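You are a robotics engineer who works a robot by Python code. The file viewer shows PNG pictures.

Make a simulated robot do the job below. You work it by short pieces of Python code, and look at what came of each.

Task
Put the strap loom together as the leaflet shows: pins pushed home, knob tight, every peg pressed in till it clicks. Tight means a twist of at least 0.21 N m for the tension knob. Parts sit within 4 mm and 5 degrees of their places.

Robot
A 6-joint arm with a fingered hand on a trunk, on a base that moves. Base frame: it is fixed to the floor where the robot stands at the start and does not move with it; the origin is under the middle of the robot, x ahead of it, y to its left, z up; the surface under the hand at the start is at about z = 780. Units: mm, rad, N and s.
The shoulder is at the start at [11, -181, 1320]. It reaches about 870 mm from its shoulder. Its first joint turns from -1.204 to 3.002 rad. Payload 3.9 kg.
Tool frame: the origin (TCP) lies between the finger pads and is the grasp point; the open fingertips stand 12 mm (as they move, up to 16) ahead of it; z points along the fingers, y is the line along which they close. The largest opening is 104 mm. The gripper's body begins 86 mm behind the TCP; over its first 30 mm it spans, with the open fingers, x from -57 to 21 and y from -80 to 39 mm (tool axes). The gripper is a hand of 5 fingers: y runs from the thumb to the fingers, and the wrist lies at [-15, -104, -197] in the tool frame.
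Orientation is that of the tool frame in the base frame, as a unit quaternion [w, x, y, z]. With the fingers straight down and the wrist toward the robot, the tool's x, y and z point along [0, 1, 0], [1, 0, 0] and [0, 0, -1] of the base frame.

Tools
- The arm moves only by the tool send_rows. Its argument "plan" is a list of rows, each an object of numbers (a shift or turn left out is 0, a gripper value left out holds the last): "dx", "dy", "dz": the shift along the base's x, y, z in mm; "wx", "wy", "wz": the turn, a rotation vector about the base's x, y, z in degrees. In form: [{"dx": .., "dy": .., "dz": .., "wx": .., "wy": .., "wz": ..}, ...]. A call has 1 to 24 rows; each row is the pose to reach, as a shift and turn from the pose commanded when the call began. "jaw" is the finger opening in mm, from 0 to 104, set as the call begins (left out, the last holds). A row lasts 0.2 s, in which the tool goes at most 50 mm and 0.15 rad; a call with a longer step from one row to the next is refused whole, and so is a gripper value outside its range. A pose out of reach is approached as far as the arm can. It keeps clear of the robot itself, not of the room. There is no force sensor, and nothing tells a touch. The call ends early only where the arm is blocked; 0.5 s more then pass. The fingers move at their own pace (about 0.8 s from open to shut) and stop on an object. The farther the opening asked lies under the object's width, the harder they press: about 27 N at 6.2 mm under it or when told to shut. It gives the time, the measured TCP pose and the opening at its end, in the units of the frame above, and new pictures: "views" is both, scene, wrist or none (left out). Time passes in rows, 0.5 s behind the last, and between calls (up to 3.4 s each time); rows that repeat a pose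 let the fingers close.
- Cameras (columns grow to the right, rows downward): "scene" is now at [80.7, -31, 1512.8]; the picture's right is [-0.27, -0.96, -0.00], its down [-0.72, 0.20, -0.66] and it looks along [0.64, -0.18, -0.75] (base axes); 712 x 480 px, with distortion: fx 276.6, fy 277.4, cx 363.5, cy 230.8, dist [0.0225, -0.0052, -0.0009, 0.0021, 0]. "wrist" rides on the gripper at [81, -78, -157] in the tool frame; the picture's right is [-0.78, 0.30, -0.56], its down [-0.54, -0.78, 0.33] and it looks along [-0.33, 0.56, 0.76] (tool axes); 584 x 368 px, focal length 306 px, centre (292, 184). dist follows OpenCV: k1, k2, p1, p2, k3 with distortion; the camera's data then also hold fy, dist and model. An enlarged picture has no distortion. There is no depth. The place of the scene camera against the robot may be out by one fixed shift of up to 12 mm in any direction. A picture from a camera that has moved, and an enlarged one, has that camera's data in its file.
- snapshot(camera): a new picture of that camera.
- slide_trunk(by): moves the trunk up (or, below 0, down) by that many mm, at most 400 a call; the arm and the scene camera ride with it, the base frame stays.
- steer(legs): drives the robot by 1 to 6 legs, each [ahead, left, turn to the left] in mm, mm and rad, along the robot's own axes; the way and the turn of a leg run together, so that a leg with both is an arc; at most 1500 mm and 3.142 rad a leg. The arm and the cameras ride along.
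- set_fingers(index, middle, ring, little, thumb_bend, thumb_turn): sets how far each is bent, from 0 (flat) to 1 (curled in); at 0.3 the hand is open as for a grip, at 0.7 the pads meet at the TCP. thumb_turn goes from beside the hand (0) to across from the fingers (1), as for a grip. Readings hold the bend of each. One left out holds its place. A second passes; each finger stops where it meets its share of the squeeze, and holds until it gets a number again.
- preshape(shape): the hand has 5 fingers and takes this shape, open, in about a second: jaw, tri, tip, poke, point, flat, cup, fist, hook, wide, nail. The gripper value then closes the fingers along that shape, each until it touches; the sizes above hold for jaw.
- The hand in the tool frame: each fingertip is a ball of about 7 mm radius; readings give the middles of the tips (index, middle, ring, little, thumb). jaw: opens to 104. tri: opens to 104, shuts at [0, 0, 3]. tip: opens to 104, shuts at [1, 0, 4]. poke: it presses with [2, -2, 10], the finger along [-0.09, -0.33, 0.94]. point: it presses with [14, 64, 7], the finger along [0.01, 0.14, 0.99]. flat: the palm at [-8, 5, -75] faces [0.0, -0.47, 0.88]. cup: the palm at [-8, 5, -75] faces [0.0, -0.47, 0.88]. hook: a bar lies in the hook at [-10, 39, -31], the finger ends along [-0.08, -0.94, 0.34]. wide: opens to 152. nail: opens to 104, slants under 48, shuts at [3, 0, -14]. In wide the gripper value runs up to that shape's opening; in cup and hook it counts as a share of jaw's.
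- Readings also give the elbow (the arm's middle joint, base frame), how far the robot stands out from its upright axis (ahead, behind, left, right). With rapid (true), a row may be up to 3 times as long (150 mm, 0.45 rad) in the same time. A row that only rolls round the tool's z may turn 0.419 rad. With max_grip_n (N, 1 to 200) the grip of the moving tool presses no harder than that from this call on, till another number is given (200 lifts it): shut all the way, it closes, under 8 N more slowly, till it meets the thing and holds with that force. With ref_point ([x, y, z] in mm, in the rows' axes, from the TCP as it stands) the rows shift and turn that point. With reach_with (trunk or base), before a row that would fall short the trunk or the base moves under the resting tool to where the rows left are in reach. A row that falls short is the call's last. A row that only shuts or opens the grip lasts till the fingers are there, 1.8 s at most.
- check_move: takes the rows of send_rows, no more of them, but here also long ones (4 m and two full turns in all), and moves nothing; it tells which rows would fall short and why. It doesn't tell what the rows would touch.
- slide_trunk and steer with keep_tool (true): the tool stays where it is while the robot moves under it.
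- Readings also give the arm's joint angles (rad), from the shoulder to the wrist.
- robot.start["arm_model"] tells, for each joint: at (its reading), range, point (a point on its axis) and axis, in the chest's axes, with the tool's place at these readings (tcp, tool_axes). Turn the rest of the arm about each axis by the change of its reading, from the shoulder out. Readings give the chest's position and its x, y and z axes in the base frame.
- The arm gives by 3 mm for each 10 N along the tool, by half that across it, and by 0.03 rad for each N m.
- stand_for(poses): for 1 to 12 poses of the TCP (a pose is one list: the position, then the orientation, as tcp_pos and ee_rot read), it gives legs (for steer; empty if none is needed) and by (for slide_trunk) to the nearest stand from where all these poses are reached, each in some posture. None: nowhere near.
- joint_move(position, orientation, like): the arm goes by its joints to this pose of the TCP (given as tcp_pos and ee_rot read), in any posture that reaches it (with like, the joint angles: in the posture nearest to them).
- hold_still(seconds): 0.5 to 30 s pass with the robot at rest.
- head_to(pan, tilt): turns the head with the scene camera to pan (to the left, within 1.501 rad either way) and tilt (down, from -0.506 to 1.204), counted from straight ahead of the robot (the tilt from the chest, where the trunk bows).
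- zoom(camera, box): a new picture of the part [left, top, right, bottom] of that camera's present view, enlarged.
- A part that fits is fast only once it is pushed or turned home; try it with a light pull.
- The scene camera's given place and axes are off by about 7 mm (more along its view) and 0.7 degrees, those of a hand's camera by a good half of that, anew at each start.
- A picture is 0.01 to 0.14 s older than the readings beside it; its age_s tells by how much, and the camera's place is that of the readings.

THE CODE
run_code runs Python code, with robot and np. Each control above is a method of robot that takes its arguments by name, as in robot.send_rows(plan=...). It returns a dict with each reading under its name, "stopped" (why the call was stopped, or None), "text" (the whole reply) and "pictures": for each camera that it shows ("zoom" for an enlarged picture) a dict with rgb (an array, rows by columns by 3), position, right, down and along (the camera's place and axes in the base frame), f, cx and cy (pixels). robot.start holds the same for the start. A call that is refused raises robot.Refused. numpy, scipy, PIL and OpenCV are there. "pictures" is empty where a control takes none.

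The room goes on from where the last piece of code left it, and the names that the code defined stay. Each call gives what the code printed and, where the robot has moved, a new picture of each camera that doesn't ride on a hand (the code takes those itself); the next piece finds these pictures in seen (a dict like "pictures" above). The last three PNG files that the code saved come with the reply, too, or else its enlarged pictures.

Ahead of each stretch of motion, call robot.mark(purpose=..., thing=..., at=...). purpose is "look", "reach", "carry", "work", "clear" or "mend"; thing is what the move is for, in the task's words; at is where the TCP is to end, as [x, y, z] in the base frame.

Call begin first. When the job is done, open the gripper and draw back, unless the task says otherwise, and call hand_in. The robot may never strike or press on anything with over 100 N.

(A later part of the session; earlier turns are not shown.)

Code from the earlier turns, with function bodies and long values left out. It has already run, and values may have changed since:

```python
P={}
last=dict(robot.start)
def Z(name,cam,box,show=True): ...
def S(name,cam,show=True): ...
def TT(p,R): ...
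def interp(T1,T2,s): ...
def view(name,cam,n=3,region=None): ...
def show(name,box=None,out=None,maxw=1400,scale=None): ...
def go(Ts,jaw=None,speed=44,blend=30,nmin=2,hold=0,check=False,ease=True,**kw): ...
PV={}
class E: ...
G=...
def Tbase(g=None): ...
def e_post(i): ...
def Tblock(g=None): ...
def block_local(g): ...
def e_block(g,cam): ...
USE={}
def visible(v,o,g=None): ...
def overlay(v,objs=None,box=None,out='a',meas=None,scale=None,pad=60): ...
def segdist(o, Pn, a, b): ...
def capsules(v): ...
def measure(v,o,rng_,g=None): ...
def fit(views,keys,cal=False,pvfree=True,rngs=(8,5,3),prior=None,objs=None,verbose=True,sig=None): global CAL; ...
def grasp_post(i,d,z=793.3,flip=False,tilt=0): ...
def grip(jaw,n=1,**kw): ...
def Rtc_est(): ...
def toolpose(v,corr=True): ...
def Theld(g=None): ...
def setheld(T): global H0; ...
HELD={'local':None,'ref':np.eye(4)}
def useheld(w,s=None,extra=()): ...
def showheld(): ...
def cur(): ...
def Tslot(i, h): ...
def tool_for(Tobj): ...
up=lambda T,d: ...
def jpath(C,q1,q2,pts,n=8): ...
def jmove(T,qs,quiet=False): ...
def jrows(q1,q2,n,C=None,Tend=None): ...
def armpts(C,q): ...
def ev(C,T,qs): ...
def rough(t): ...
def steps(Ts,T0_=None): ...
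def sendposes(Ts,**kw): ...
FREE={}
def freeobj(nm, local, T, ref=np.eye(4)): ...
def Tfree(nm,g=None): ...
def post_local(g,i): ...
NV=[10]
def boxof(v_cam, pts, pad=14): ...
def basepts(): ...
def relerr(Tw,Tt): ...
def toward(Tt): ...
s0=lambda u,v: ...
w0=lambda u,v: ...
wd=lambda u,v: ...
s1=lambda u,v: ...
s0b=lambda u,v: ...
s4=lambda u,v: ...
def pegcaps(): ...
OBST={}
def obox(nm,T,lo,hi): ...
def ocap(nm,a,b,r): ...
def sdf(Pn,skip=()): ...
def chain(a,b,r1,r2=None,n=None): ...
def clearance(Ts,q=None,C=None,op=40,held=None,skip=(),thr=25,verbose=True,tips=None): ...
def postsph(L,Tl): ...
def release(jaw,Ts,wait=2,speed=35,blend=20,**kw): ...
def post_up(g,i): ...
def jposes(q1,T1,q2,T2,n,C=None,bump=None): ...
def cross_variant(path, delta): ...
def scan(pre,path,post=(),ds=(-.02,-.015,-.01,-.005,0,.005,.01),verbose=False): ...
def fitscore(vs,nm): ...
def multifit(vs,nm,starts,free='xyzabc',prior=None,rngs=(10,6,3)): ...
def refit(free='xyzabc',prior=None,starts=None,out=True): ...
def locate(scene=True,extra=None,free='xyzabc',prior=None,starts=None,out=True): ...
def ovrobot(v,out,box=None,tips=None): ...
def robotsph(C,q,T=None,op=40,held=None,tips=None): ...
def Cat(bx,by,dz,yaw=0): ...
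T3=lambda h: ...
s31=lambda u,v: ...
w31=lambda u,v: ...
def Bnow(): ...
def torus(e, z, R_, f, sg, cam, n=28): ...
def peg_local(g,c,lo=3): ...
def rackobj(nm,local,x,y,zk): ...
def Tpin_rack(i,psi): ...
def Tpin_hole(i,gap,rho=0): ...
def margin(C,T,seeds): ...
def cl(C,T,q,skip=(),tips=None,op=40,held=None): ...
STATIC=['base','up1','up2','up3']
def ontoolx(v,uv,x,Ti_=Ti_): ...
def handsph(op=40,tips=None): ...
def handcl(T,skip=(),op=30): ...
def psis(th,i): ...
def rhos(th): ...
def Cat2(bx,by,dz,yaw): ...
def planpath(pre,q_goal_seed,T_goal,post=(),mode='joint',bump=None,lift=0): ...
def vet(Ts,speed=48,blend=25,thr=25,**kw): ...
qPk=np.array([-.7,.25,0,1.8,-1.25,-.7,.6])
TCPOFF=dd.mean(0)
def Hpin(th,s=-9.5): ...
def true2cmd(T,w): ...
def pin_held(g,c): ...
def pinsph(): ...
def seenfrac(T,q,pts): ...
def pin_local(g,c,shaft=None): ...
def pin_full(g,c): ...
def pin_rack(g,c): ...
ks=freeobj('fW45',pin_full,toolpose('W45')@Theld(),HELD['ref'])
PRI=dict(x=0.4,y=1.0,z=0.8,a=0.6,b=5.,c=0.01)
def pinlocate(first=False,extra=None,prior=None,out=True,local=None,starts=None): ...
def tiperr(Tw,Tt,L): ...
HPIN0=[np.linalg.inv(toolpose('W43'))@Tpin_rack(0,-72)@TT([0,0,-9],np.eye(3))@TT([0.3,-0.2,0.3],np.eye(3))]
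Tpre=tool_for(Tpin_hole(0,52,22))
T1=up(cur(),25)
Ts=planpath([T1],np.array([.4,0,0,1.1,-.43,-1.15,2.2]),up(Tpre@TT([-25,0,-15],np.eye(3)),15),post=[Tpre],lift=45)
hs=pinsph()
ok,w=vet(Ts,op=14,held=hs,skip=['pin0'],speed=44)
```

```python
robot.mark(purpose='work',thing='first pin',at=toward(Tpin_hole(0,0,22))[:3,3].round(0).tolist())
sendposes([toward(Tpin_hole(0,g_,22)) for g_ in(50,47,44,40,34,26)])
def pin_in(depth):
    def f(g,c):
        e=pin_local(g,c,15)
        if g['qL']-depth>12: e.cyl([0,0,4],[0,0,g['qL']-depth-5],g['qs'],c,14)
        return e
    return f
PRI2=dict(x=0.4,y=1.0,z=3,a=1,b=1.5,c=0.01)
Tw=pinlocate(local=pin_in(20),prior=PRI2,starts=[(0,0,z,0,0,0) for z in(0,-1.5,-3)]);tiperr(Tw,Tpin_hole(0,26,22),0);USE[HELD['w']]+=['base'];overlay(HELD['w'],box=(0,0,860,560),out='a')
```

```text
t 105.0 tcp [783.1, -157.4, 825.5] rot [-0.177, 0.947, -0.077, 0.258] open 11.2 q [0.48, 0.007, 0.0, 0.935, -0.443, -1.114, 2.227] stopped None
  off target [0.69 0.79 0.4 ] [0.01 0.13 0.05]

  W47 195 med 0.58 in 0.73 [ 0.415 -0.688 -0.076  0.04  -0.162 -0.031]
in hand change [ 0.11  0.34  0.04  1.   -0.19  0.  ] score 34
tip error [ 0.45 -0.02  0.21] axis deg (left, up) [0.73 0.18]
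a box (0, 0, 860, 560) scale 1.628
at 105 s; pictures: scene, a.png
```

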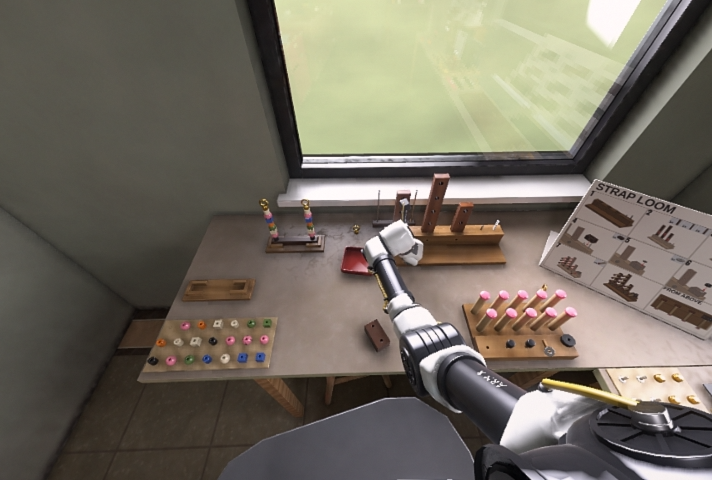

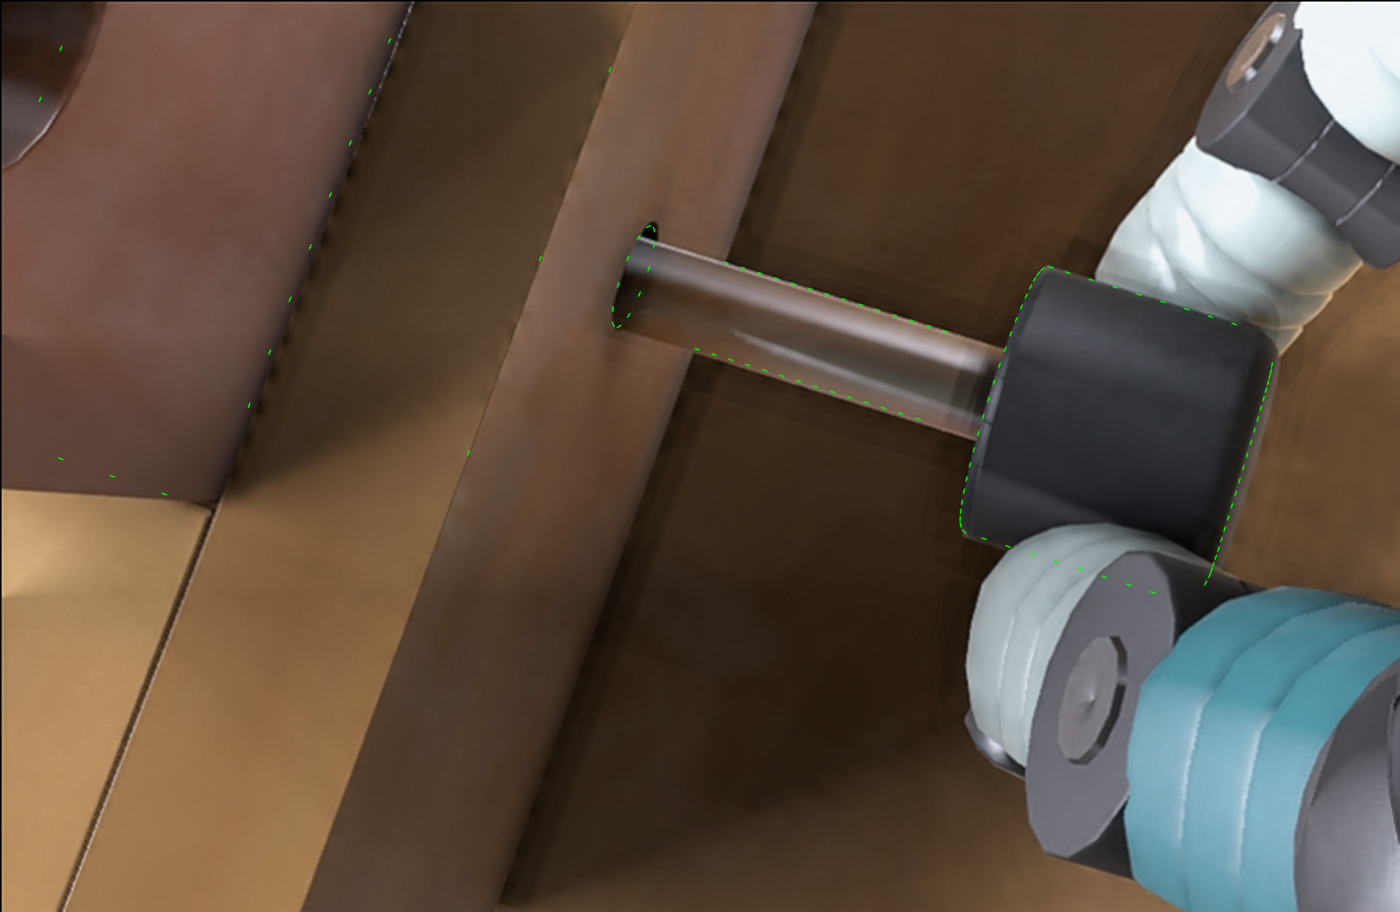

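```python
off=TT([0,-0.4,0],np.eye(3))
sendposes([off@toward(Tpin_hole(0,g_,22)) for g_ in(21,14,8,4,1,-1,-2)])
Tw=pinlocate(local=pin_in(46),prior=PRI2,starts=[(0,0,z,0,0,0) for z in(0,-1.5,-3)]);tiperr(Tw,Tpin_hole(0,0,22),0);USE[HELD['w']]+=['base'];overlay(HELD['w'],box=(300,50,860,560),out='a');overlay(f'W{NV[0]}',box=(0,0,1753,1105),out='b')
```

```text
t 106.8 tcp [810.5, -159.7, 823.6] rot [-0.176, 0.946, -0.084, 0.258] open 11.2 q [0.604, 0.017, 0.0, 0.717, -0.457, -1.035, 2.276] stopped None
  off target [-0.63  0.61 -1.66] [ 0.12 -0.03 -0.02]

  W48 167 med 0.56 in 0.64 [-0.041 -0.614 -0.19  -0.011 -0.088 -0.079]
in hand change [ 0.14  0.28 -0.75  0.94 -0.82  0.  ] score 22
tip error [-0.02  0.21 -1.81] axis deg (left, up) [ 0.14 -0.63]
a box (300, 50, 860, 560) scale 1.961
b box (0, 0, 1753, 1105) scale 0.799
at 107 s; pictures: scene, a.png, b.png
```

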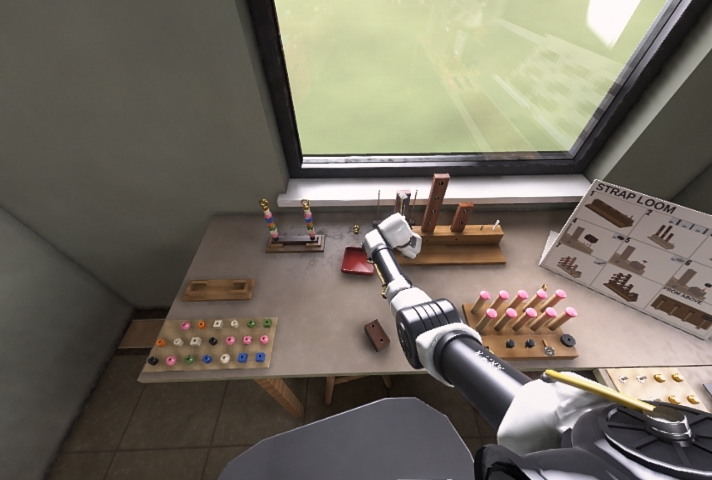

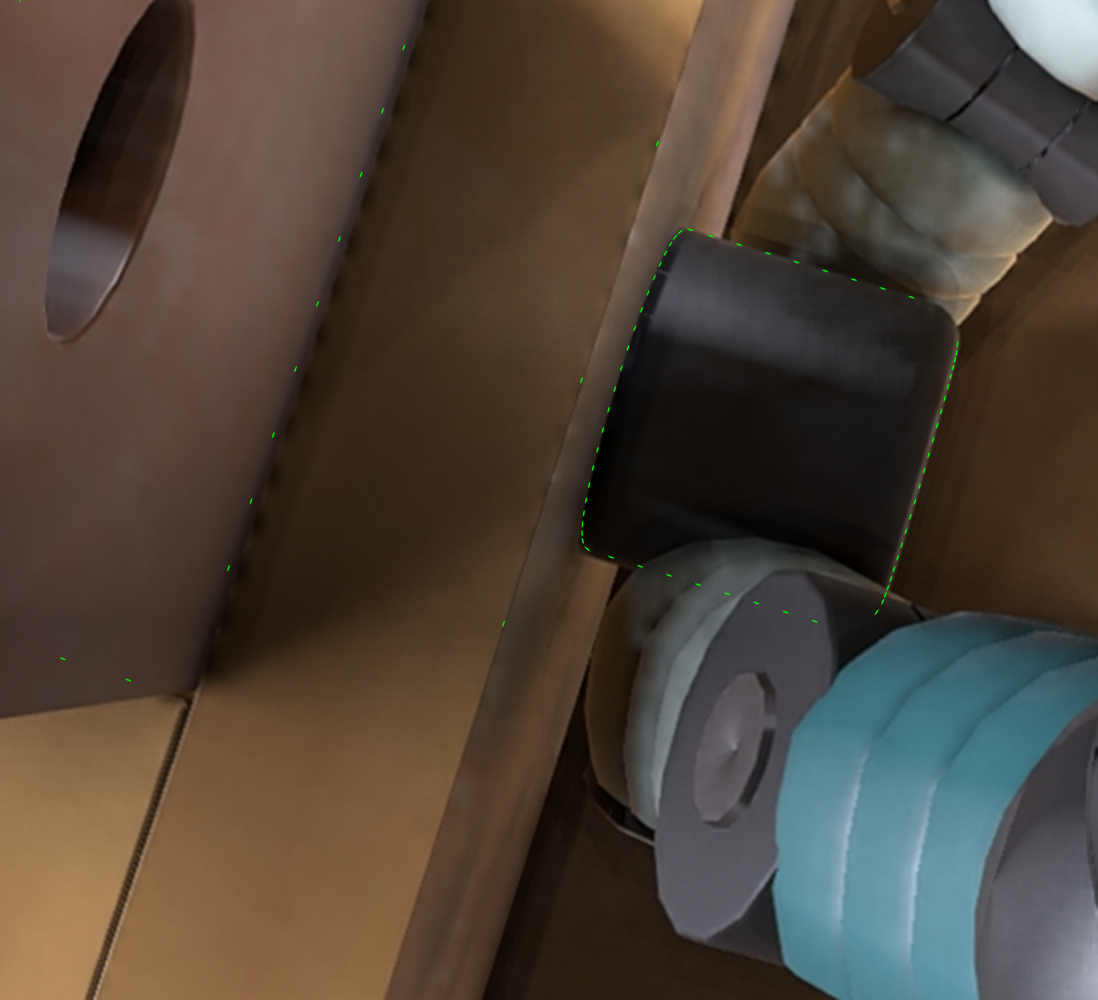

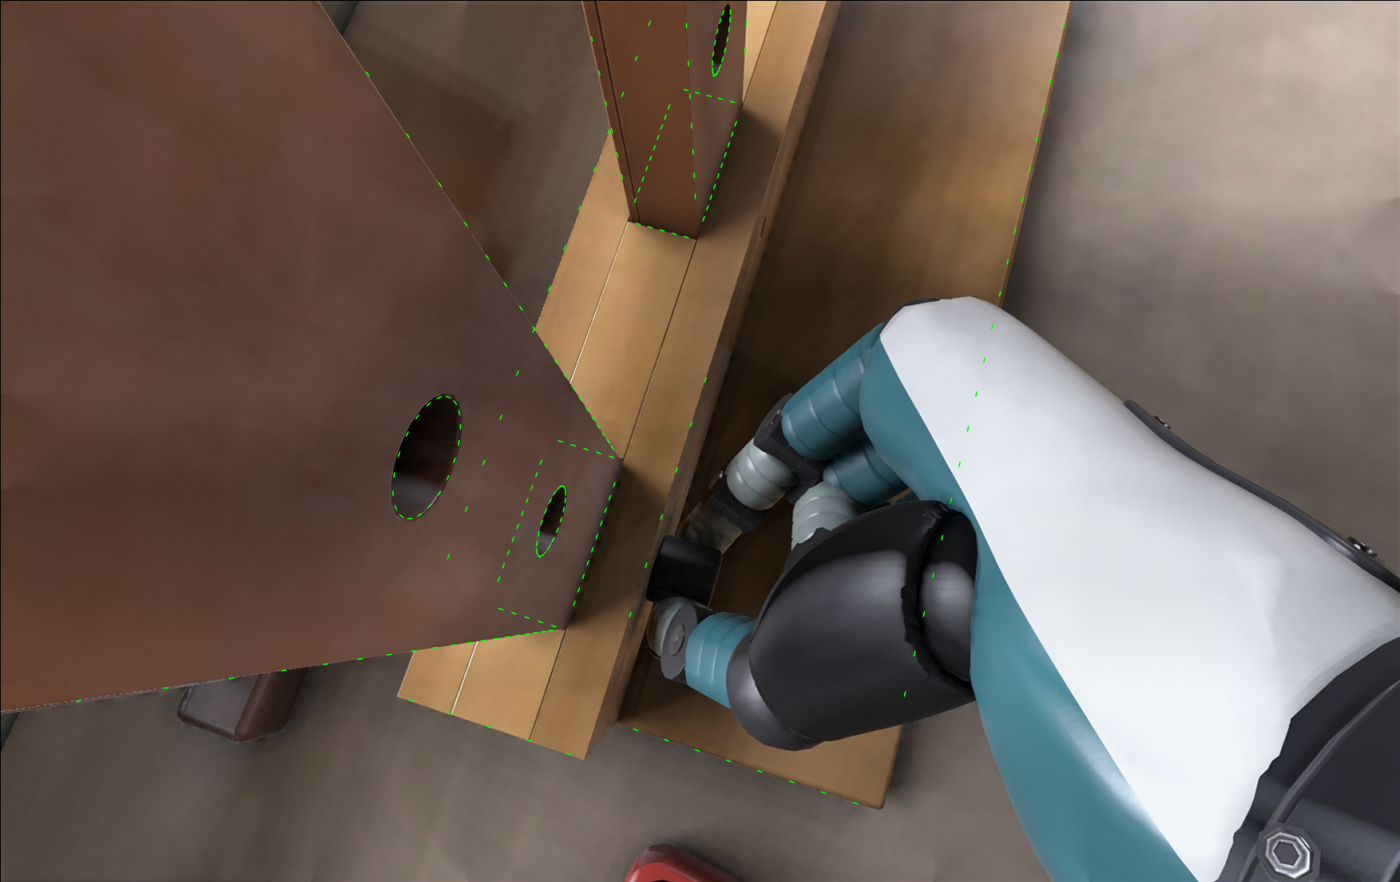

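```python
import inspect
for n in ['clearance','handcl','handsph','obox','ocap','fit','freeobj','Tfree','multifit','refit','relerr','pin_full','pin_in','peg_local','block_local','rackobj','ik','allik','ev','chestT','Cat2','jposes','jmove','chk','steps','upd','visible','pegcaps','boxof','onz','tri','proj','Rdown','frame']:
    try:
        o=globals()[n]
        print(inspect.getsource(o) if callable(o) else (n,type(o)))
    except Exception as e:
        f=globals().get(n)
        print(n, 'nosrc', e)
print(list(OBST.keys())); print(PRI,PRI2)
S('a','scene');S('b','wrist')
```

```text
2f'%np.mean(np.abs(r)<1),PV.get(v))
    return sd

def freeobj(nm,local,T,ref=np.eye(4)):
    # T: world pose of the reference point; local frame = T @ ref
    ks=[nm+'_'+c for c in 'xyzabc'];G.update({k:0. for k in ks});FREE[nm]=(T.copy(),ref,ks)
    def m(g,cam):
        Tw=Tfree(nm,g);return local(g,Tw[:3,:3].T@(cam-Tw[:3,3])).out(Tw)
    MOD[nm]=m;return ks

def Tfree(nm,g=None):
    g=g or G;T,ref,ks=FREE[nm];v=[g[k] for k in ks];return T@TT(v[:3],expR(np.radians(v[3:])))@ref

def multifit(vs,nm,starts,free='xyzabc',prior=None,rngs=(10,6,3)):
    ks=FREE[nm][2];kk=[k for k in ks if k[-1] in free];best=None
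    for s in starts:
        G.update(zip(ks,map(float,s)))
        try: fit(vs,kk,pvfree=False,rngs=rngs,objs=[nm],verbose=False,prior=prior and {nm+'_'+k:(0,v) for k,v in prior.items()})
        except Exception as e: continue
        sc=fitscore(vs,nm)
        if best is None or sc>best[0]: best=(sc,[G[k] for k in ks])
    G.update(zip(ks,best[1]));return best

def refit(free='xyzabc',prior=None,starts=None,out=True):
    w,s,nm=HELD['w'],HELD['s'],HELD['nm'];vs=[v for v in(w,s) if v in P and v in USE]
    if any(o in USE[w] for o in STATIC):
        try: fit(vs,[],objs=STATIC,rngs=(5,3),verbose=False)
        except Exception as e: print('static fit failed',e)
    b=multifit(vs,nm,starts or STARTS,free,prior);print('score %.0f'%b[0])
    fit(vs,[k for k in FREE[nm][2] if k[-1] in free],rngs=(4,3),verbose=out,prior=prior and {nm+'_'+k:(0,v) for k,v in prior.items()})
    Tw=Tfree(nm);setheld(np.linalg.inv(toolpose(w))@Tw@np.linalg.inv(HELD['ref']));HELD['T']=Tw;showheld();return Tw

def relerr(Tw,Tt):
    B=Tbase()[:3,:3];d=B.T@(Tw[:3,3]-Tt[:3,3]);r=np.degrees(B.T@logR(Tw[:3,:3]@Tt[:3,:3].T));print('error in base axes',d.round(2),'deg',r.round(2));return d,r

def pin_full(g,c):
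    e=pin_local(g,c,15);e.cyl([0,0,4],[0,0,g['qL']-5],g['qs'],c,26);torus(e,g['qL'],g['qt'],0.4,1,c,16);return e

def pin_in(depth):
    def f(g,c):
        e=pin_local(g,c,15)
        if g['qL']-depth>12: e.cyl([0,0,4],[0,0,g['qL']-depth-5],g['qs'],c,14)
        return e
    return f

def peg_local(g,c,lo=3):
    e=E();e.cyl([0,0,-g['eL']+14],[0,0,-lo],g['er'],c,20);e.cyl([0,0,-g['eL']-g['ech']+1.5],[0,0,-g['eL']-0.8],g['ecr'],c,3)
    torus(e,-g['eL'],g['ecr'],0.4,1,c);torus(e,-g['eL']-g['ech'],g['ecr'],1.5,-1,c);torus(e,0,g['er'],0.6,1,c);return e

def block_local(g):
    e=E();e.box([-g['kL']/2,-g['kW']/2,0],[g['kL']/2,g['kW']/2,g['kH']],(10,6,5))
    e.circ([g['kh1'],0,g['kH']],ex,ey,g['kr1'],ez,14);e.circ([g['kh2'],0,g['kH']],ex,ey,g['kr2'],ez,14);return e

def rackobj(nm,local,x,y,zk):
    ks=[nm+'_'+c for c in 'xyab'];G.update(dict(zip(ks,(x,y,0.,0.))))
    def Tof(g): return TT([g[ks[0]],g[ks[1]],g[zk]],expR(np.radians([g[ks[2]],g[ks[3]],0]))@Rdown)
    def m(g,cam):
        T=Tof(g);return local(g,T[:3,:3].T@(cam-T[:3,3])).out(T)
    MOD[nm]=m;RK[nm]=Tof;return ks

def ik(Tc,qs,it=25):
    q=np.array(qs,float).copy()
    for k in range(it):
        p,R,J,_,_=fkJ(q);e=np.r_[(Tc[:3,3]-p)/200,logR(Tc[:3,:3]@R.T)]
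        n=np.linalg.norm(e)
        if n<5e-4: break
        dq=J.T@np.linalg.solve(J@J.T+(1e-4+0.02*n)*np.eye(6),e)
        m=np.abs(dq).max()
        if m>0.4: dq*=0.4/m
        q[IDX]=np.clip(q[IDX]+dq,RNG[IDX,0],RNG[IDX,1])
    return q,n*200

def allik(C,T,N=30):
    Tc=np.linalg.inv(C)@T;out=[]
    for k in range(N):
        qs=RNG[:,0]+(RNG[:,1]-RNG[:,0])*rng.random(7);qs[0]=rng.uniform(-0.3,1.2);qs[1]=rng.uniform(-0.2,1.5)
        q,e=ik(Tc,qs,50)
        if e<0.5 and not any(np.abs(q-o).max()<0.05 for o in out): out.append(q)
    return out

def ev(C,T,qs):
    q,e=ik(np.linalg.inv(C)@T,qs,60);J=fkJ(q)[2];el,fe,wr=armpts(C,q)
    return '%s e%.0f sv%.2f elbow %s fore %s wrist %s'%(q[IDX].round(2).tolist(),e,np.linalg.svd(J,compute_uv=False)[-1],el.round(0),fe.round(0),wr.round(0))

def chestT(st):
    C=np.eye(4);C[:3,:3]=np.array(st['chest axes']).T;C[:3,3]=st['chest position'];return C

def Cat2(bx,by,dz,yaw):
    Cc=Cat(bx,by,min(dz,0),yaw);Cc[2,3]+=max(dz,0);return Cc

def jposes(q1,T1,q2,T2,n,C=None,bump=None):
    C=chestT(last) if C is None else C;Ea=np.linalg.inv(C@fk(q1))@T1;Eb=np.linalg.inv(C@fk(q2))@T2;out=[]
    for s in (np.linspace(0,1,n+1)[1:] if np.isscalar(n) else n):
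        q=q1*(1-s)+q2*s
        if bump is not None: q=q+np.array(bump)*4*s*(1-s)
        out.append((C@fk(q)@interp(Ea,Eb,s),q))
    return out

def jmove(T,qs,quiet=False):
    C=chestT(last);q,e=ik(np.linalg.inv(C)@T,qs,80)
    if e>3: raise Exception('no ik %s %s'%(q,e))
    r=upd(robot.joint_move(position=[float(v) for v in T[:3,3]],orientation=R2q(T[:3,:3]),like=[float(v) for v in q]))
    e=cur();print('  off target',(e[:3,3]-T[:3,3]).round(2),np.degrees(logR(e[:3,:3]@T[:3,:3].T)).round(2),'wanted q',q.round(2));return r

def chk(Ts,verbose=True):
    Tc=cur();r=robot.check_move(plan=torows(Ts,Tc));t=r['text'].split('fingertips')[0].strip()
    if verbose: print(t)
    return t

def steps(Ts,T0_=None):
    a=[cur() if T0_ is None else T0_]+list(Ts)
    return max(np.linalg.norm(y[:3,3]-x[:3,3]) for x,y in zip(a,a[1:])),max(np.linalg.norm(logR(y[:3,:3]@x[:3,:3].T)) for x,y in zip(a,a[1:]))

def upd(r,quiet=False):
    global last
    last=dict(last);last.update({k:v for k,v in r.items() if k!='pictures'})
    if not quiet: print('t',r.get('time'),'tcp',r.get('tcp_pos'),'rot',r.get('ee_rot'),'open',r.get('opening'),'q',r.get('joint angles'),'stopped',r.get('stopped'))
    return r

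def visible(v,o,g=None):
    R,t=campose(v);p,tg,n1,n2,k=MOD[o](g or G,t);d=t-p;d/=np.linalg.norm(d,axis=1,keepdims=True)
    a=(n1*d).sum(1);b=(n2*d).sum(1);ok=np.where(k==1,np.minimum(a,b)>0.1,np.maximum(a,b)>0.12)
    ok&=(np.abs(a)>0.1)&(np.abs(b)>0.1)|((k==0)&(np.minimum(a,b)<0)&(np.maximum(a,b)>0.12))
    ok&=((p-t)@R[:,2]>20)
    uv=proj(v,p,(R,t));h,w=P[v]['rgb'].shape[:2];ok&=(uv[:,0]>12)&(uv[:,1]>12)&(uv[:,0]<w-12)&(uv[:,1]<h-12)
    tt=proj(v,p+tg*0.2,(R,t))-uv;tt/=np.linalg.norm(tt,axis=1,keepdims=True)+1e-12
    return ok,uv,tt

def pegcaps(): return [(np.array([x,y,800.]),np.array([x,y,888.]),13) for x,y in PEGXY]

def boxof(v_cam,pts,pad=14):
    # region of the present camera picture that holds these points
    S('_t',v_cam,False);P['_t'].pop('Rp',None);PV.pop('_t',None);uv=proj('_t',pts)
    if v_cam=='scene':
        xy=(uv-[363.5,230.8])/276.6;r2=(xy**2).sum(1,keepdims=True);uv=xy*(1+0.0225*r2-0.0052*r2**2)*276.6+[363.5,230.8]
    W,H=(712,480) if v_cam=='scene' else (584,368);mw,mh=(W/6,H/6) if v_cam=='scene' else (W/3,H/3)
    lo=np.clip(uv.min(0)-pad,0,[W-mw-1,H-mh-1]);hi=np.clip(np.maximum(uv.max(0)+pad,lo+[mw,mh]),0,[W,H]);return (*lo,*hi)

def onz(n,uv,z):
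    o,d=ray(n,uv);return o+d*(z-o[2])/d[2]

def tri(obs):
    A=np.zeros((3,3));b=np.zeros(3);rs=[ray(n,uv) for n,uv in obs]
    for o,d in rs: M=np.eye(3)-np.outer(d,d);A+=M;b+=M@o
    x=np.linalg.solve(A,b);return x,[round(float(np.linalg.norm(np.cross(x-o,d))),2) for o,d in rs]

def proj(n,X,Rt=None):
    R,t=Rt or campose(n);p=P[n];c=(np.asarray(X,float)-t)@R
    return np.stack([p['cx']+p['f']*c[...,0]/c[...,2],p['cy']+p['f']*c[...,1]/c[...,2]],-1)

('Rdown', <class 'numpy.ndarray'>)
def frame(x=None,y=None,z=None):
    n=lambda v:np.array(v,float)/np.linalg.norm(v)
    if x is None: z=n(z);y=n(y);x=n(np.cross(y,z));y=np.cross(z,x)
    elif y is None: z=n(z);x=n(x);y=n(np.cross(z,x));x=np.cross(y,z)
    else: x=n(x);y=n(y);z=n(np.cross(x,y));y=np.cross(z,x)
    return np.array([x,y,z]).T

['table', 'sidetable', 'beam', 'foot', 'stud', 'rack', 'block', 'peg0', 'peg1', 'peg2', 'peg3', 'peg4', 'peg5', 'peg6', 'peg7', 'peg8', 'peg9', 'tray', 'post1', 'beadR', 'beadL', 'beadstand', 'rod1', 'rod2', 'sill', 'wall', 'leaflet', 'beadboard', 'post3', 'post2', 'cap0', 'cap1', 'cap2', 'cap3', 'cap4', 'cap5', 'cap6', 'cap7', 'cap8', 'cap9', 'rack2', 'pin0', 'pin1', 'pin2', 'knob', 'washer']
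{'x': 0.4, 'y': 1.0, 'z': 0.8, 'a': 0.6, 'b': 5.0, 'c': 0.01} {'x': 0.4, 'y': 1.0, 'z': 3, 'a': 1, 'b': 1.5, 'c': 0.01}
at 107 s; pictures: a.png, b.png
```

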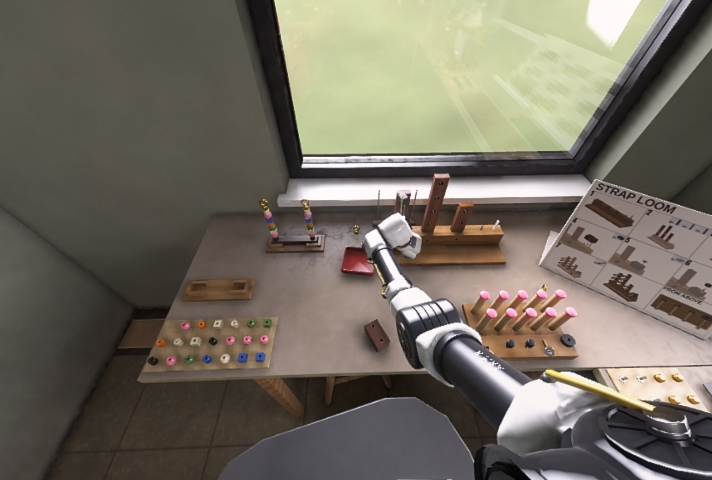

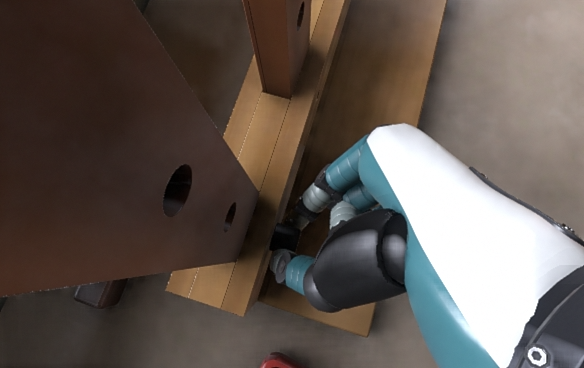

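```python
print(HELD['w'],HELD['T'].round(2)); print(Tpin_hole(0,0,22).round(2)); print(Tbase().round(2))
Z('a','wrist',(240,195,340,285))
```

```text
W48z [[  -0.01   -0.05    1.    821.94]
 [  -0.38   -0.93   -0.05 -160.51]
 [   0.93   -0.38   -0.01  820.44]
 [   0.      0.      0.      1.  ]]
[[  -0.02   -0.05    1.    821.95]
 [  -0.37   -0.93   -0.05 -160.72]
 [   0.93   -0.37    0.    822.26]
 [   0.      0.      0.      1.  ]]
[[   1.      0.05    0.    813.52]
 [  -0.05    1.     -0.   -315.24]
 [  -0.      0.      1.    846.1 ]
 [   0.      0.      0.      1.  ]]
at 107 s; pictures: a.png
```

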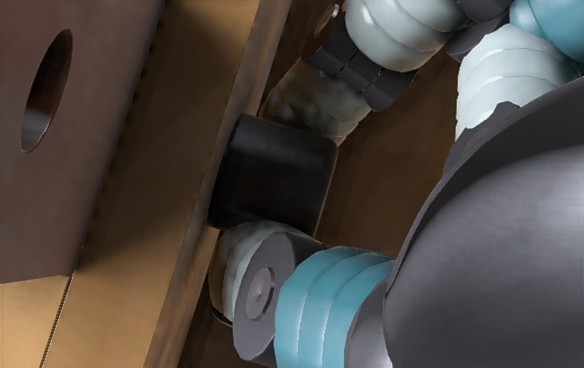

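```python
Bx=Tbase()[:3,0]
Tc=cur();T2=Tc.copy();T2[:3,3]-=4*Bx
robot.mark(purpose='work',thing='first pin',at=[float(v) for v in T2[:3,3]])
def sh(T,v): 
    T=T.copy();T[:3,3]+=np.asarray(v,float);return T
sendposes([sh(Tc,-2*Bx),T2])
print((cur()[:3,3]-Tc[:3,3]).round(2))
Tw=pinlocate(local=pin_in(45),prior=PRI2);relerr(Tw,Tpin_hole(0,0,22))
Z('a','wrist',(240,195,340,285))
```

```text
t 107.5 tcp [806.6, -159.6, 822.7] rot [-0.176, 0.946, -0.084, 0.258] open 11.2 q [0.585, 0.016, 0.0, 0.752, -0.454, -1.049, 2.271] stopped None
  off target [-0.79 -0.94 -0.79] [ 0.03 -0.1  -0.13]
[-4.78 -0.72 -0.79]

  W49 169 med 0.52 in 0.70 [ 1.111 -0.163  0.408 -0.032 -0.102  0.029]
in hand change [ 0.02  0.21 -0.07  1.22  1.64  0.  ] score 14
error in base axes [-2.91 -0.31 -1.7 ] deg [ 0.1  -1.87 -0.59]
at 107 s; pictures: scene, a.png
```

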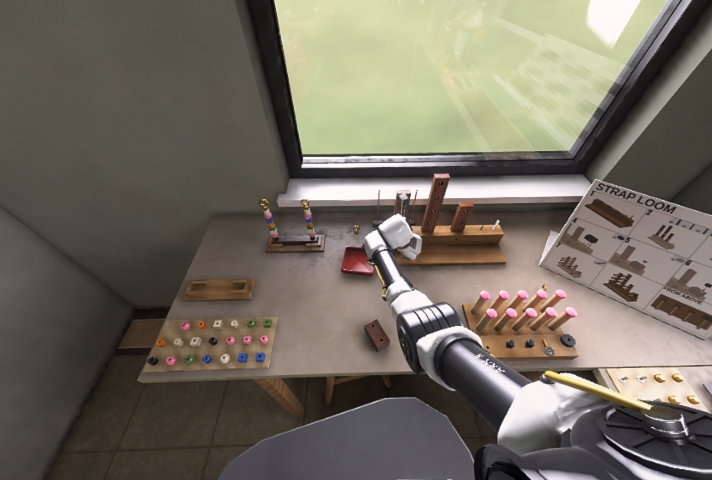

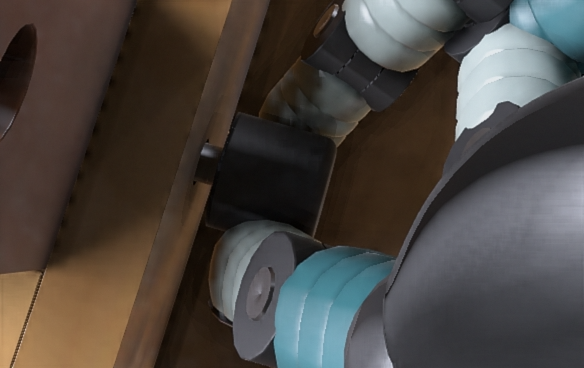

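```python
Tc=cur()
T2=sh(Tc,8.5*Bx+[0,0,0.4])
robot.mark(purpose='work',thing='first pin',at=[float(v) for v in T2[:3,3]])
sendposes([sh(Tc,3*Bx+[0,0,.4]),sh(Tc,6*Bx+[0,0,.4]),T2,T2])
print((cur()[:3,3]-Tc[:3,3]).round(2))
Tw=pinlocate(local=pin_in(45),prior=PRI2);relerr(Tw,Tpin_hole(0,0,22))
Z('a','wrist',(240,195,340,285))
```

```text
t 108.3 tcp [809.9, -159.6, 823.2] rot [-0.175, 0.947, -0.085, 0.256] open 11.2 q [0.618, 0.017, 0.0, 0.691, -0.456, -1.028, 2.279] stopped None
  off target [-2.38  1.24 -0.42] [-0.07  0.24  0.07]
[ 6.11  0.78 -0.02]

  W50 160 med 0.61 in 0.69 [-0.528 -0.895  0.698  0.01  -0.102 -0.059]
in hand change [ 0.06  0.25 -1.38  1.34  0.3   0.  ] score 23
error in base axes [ 0.22  0.12 -1.64] deg [ 0.05 -0.44  0.04]
at 108 s; pictures: scene, a.png
```

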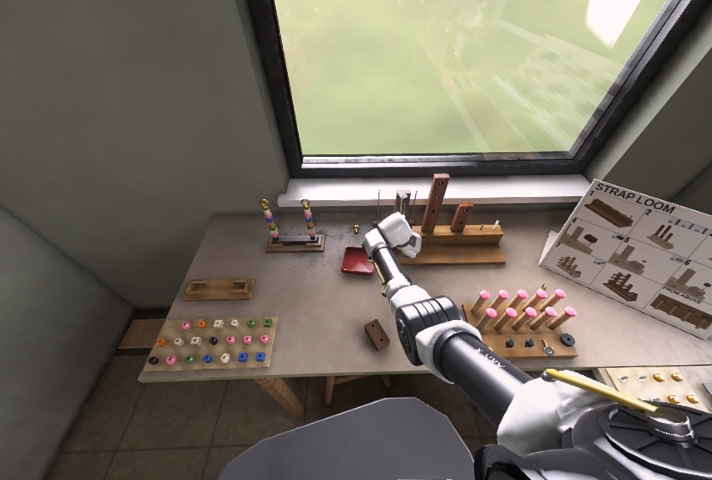

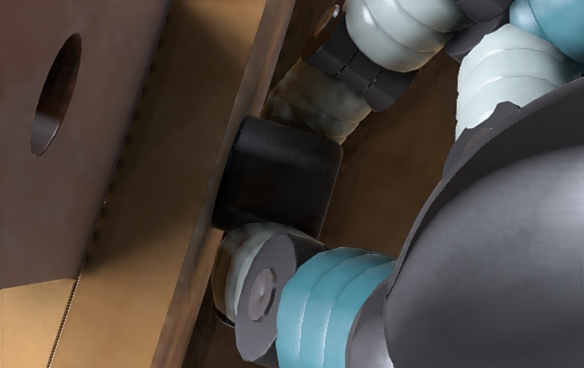

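```python
Tc=cur();T2=sh(Tc,-7.5*Bx)
robot.mark(purpose='work',thing='first pin',at=[float(v) for v in sh(Tc,-3*Bx)[:3,3]])
sendposes([sh(Tc,-4*Bx),T2])
print((cur()[:3,3]-Tc[:3,3]).round(2))
Tw=pinlocate(local=pin_in(45),prior=PRI2);relerr(Tw,Tpin_hole(0,0,22))
Z('a','wrist',(240,195,340,285))
```

```text
t 109.2 tcp [807.3, -159.0, 824.3] rot [-0.176, 0.946, -0.085, 0.258] open 11.2 q [0.588, 0.014, 0.0, 0.747, -0.456, -1.047, 2.272] stopped None
  off target [3.78 0.38 1.13] [-0.   -0.26  0.04]
[-3.71  0.79  1.13]

  W51 169 med 0.47 in 0.72 [ 0.009 -1.037 -0.032  0.023 -0.047 -0.096]
in hand change [ 0.08  0.38 -0.16  1.02 -0.33  0.  ] score 21
error in base axes [-1.85  0.46 -1.34] deg [ 0.07  0.04 -0.01]
at 109 s; pictures: scene, a.png
```

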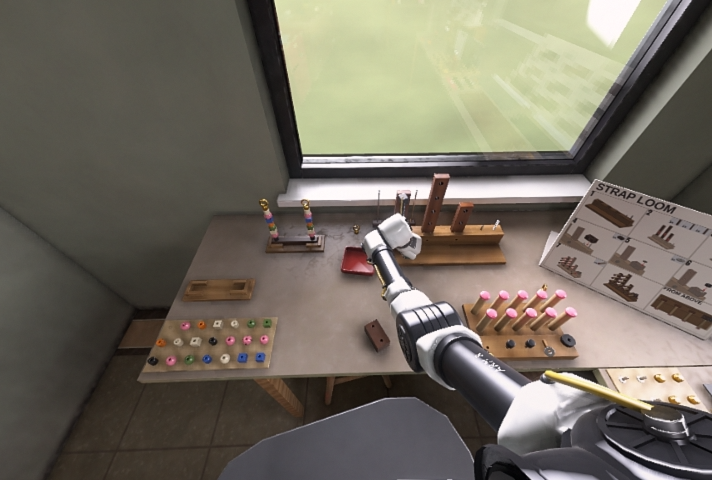

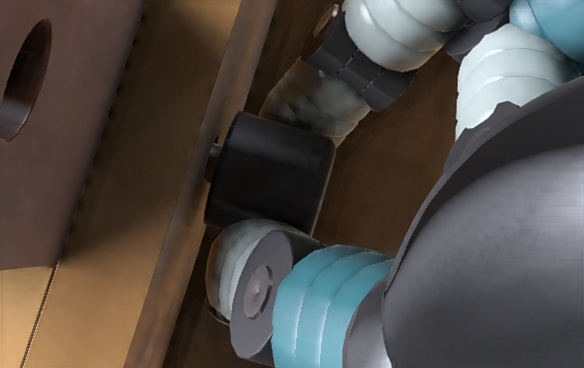

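```python
for k in range(42,52):
    nm=f'fW{k}'
    if nm in FREE:
        T=Tfree(nm);print(nm,np.round([G[x] for x in FREE[nm][2]],2),(np.linalg.inv(Tbase())@T)[:3,3].round(2))
print([ (k,P[k]['rgb'].shape) for k in P if not k.startswith(('W','S'))])
Z('a','scene',(590,215,712,297));Z('b','scene',(545,215,665,296));Z('c','scene',(600,260,712,340))
```

```text
fW44 [-0.17  0.08  0.32  1.51  2.63  0.  ] [-352.24  -40.19   21.41]
fW45 [ 0.94 -0.28  0.32  0.19  0.65  0.  ] [-353.24  -40.35   20.16]
fW46 [ 0.27  0.12  0.12  0.25 -0.17  0.  ] [-50.95 154.43 -24.42]
fW47 [ 0.11  0.34  0.04  1.   -0.19  0.  ] [-25.55 154.72 -23.63]
fW48 [ 0.14  0.28 -0.75  0.94 -0.82  0.  ] [ -0.02 154.96 -25.66]
fW49 [ 0.02  0.21 -0.07  1.22  1.64  0.  ] [ -2.91 154.44 -25.55]
fW50 [ 0.06  0.25 -1.38  1.34  0.3   0.  ] [  0.22 154.87 -25.49]
fW51 [ 0.08  0.38 -0.16  1.02 -0.33  0.  ] [ -1.85 155.2  -25.19]
[('s0_base', (481, 712, 3)), ('s0_rack', (481, 712, 3)), ('w0_base', (368, 584, 3)), ('s0_p1', (481, 712, 3)), ('s0_p3', (481, 712, 3)), ('s0_p2', (481, 712, 3)), ('s0', (480, 712, 3)), ('w0', (368, 584, 3)), ('w0_rack', (368, 584, 3)), ('w0_rack2', (368, 584, 3)), ('a', (368, 584, 3)), ('b', (368, 584, 3)), ('_t', (480, 712, 3)), ('zz', (481, 712, 3)), ('c', (481, 712, 3))]
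at 109 s; pictures: a.png, b.png, c.png
```

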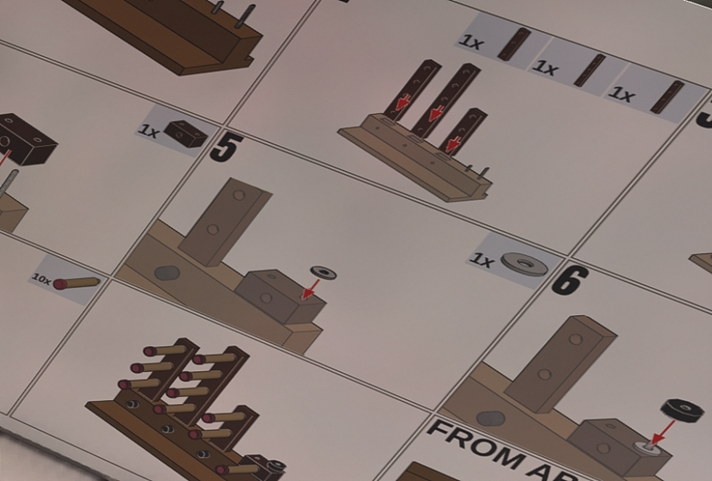

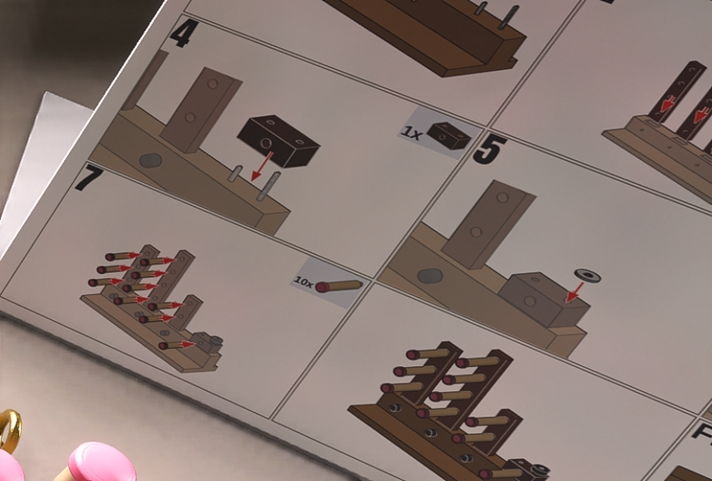

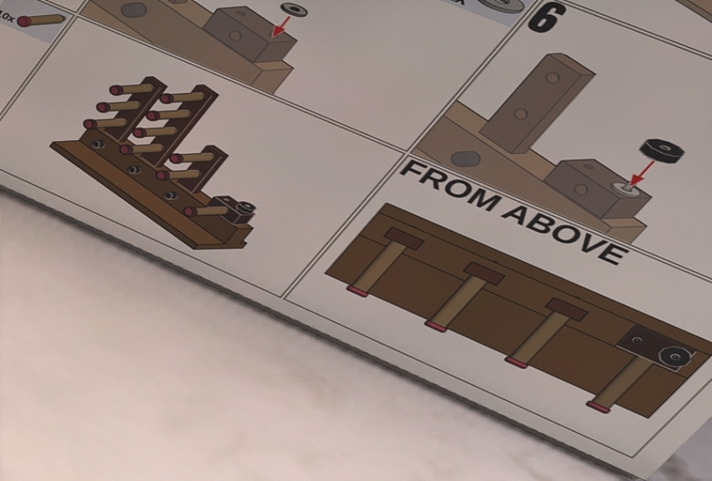

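```python
HP=Hpin(60,-9.0);Hi=np.linalg.inv(HP)
def Tpinch(i,d): return Tpin_hole(i,d-9,22)@Hi
w='W51'
print((np.linalg.inv(Tpinch(0,10.85))@toolpose(w)).round(2))
robot.mark(purpose='work',thing='first pin',at=[float(v) for v in Tpinch(0,21)[:3,3]])
Tc=cur();Tb=true2cmd(Tpinch(0,29),w)
sendposes([Tc,Tc,interp(Tc,Tb,.5),Tb],jaw=28.)
Tp=[sh(Tb,d*Bx) for d in(0,0,4,8,11,13,13)]
sendposes(Tp,jaw=0.,max_grip_n=18)
NV[0]+=1;w=f'W{NV[0]}';view(w,'wrist',3);USE[w]=STATIC;fit([w],[],rngs=(8,5,3))
print('pinch centre in base axes',(np.linalg.inv(Tbase())@toolpose(w)@np.r_[np.array([.7,0,3.7])+TCPOFF,1]).round(2))
print(last['fingertips'])
Z('a','wrist',(240,195,340,285))
```

```text
[[ 1.   -0.02  0.   -0.68]
 [ 0.02  1.    0.01 -1.25]
 [-0.   -0.01  1.    0.8 ]
 [ 0.    0.    0.    1.  ]]
t 111.2 tcp [786.9, -160.3, 825.7] rot [-0.178, 0.946, -0.077, 0.26] open 27.7 q [0.494, 0.012, 0.0, 0.908, -0.442, -1.093, 2.229] stopped None
  off target [-1.98 -1.    0.77] [ 0.12 -0.07 -0.01]
t 113.1 tcp [798.3, -162.2, 822.5] rot [-0.177, 0.947, -0.078, 0.256] open 0.0 q [0.55, 0.019, 0.0, 0.806, -0.442, -1.063, 2.243] stopped None
  off target [-4.67 -3.37  0.02] [-0.02  0.37 -0.24]

  W52 200 med 0.54 in 0.67 [-0.128  0.354 -0.922  0.127  0.039 -0.037]
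pinch centre in base axes [-20.9  152.7  -24.75   1.  ]
[[2.2, 3.5, 3.3], [-8.6, -3.0, -49.8], [-24.3, -6.9, -58.5], [-36.1, -8.0, -65.2], [-1.4, -4.5, 2.8]]
at 113 s; pictures: scene, a.png
```

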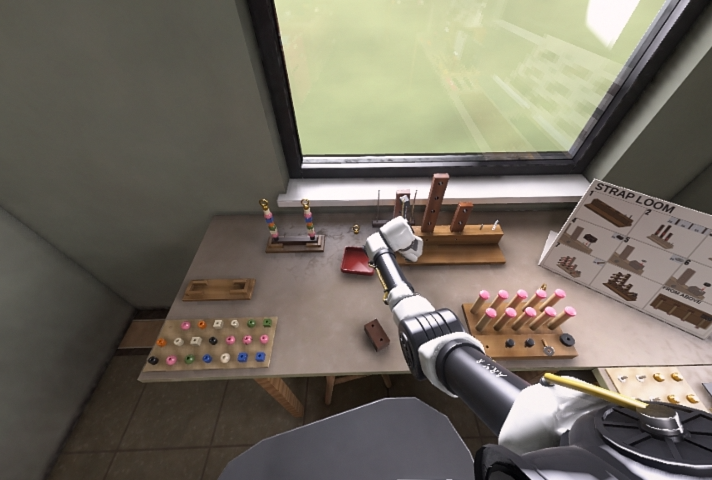

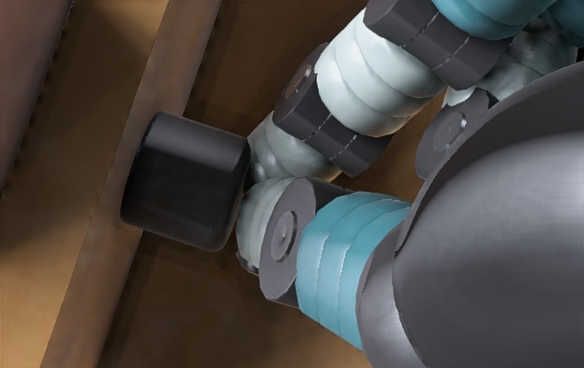

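```python
w='W52'
Tc=cur()
# commanded pose is ahead of the measured one by the give
give=np.array([4.6,3.0,0.0])
Tg=true2cmd(Tpinch(0,10),w)
robot.mark(purpose='work',thing='first pin',at=[float(v) for v in Tg[:3,3]])
sendposes([sh(Tc,-5*Bx),sh(Tc,-9*Bx)])
w2=f'W{NV[0]+1}';NV[0]+=1;view(w2,'wrist',3);USE[w2]=STATIC;fit([w2],[],rngs=(8,5,3))
print('pinch centre in base axes',(np.linalg.inv(Tbase())@toolpose(w2)@np.r_[np.array([.7,0,3.7])+TCPOFF,1]).round(2))
Z('a','wrist',(240,195,340,285))
Tc=cur();Tg=true2cmd(Tpinch(0,10),w2)
sendposes([Tc,Tc,interp(Tc,Tg,.5),Tg],jaw=28.)
grip(0,max_grip_n=4)
Z('b','wrist',(240,195,340,285))
Tc=cur();sendposes([sh(Tc,-1.5*Bx),sh(Tc,-3*Bx)])
Z('c','wrist',(240,195,340,285));print(last['fingertips'],last['opening'])
```

```text
t 114.1 tcp [795.1, -159.5, 824.5] rot [-0.178, 0.946, -0.075, 0.259] open 0.0 q [0.525, 0.014, 0.0, 0.853, -0.443, -1.075, 2.238] stopped None
  off target [ 6.33  3.   -0.18] [ 0.14 -0.27  0.21]

  W53 202 med 0.60 in 0.64 [ 0.099 -0.78   0.218 -0.002 -0.12  -0.069]
pinch centre in base axes [-23.09 154.72 -23.75   1.  ]
t 116.4 tcp [808.7, -161.7, 823.8] rot [-0.175, 0.947, -0.075, 0.26] open 27.5 q [0.583, 0.019, 0.0, 0.754, -0.456, -1.035, 2.253] stopped None
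  off target [-0.26 -0.88  0.26] [-0.29 -0.05 -0.04]
t 117.7 tcp [808.6, -161.2, 823.8] rot [-0.175, 0.947, -0.075, 0.26] open 13.4 q [0.585, 0.019, 0.0, 0.752, -0.457, -1.033, 2.255] stopped None
[[1.7, 13.2, 3.7], [-7.9, -3.3, -52.4], [-25.7, -6.3, -59.8], [-36.0, -6.9, -64.5], [-0.2, -15.7, 2.4]] [0.65, 0.96, 0.98, 0.99, 0.64, 1.0]
t 118.5 tcp [806.9, -160.1, 824.8] rot [-0.175, 0.947, -0.075, 0.26] open 13.4 q [0.571, 0.016, 0.0, 0.777, -0.457, -1.044, 2.251] stopped None
  off target [ 0.91  0.4  -0.69] [ 0.01 -0.06  0.07]
[[1.4, 12.6, 3.5], [-8.3, -2.7, -54.7], [-25.3, -6.4, -61.8], [-35.7, -7.2, -68.0], [0.4, -16.3, 3.1]] 13.4
at 119 s; pictures: scene, a.png, b.png, c.png
```

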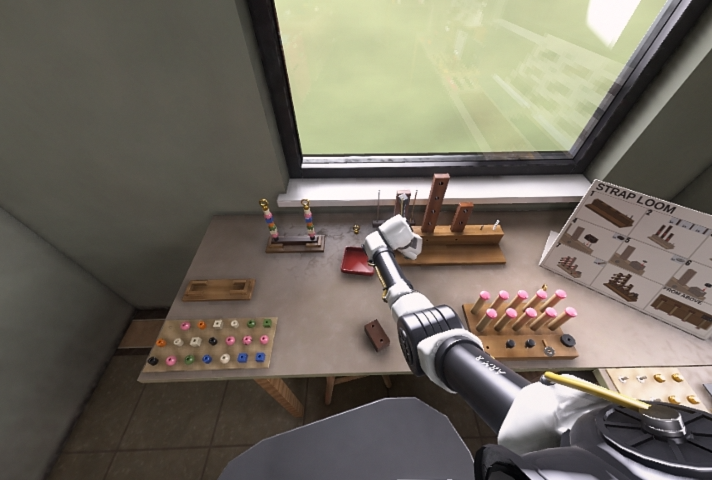

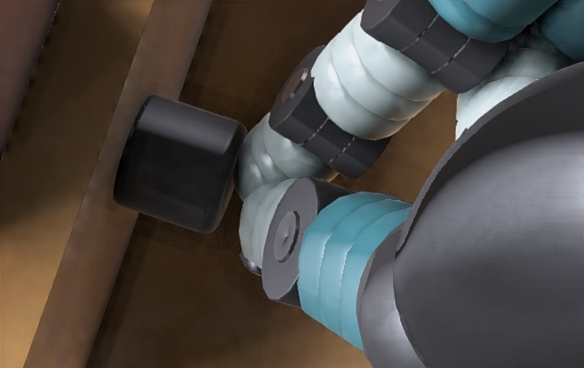

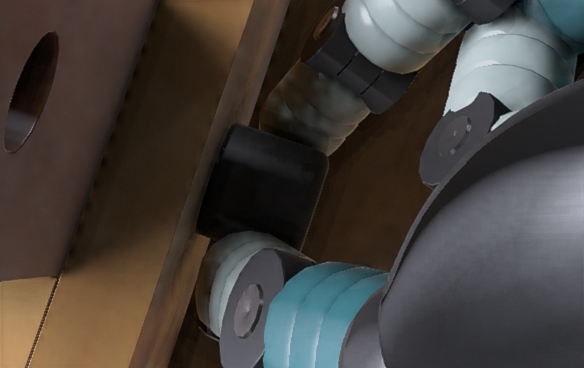

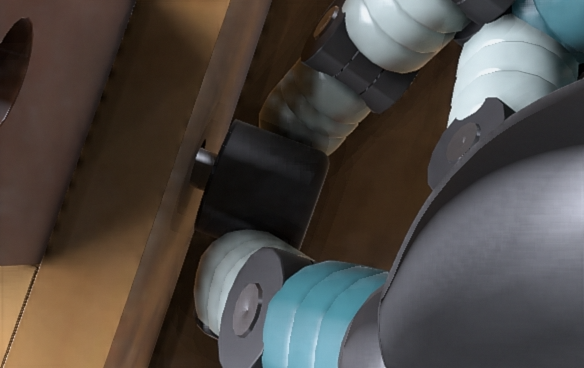

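```python
Tc=cur()
robot.mark(purpose='work',thing='first pin',at=[float(v) for v in sh(Tc,3*Bx)[:3,3]])
sendposes([sh(Tc,3*Bx),sh(Tc,5*Bx)],max_grip_n=18)
Z('a','wrist',(240,195,340,285))
OBST.pop('pin0',None);Th=Tpin_hole(0,0,22);ocap('pinH0',(Th@[0,0,-1,1])[:3],(Th@[0,0,-8,1])[:3],9)
i=1;psi=-66
Tg=Tpin_rack(i,psi)@Hi;Tapp=Tg@TT([0,0,-25],np.eye(3));Tapp2=up(Tg@TT([0,0,-75],np.eye(3)),25)
Tc=cur();Tb=sh(Tc,-30*Bx+[0,0,4]);Tb2=sh(Tc,-60*Bx+[0,0,35])
print(qPk)
path=planpath([Tb,Tb2],qPk,Tapp2,post=[Tapp],lift=45)
vet(path,op=34,speed=44)
```

```text
t 119.4 tcp [810.7, -161.0, 824.0] rot [-0.175, 0.947, -0.074, 0.259] open 11.4 q [0.593, 0.017, 0.0, 0.737, -0.459, -1.03, 2.258] stopped None
  off target [-1.02 -0.22  1.32] [-0.17  0.03 -0.12]
[-0.7   0.25  0.    1.8  -1.25 -0.7   0.6 ]
ikerr 0.1 q end [-0.8   0.46  1.72 -1.35 -0.66  0.89] min [-0.86  0.01  0.84 -1.35 -1.27  0.68] max [ 0.53  0.46  1.96 -0.43 -0.66  2.24] 
  close: {('hand', 'beam'): (15, 0), ('hand', 'foot'): (12, 0), ('hand', 'pinH0'): (11, 0), ('hand', 'cap0'): (-7, 13), ('hand', 'peg0'): (-5, 13), ('hand', 'cap5'): (-12, 16), ('hand', 'peg5'): (-3, 16), ('hand', 'pin1'): (18, 24)}
 rows 25 sv 0.25 dq 0.24 every row is in reach
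at 119 s; pictures: scene, a.png
```

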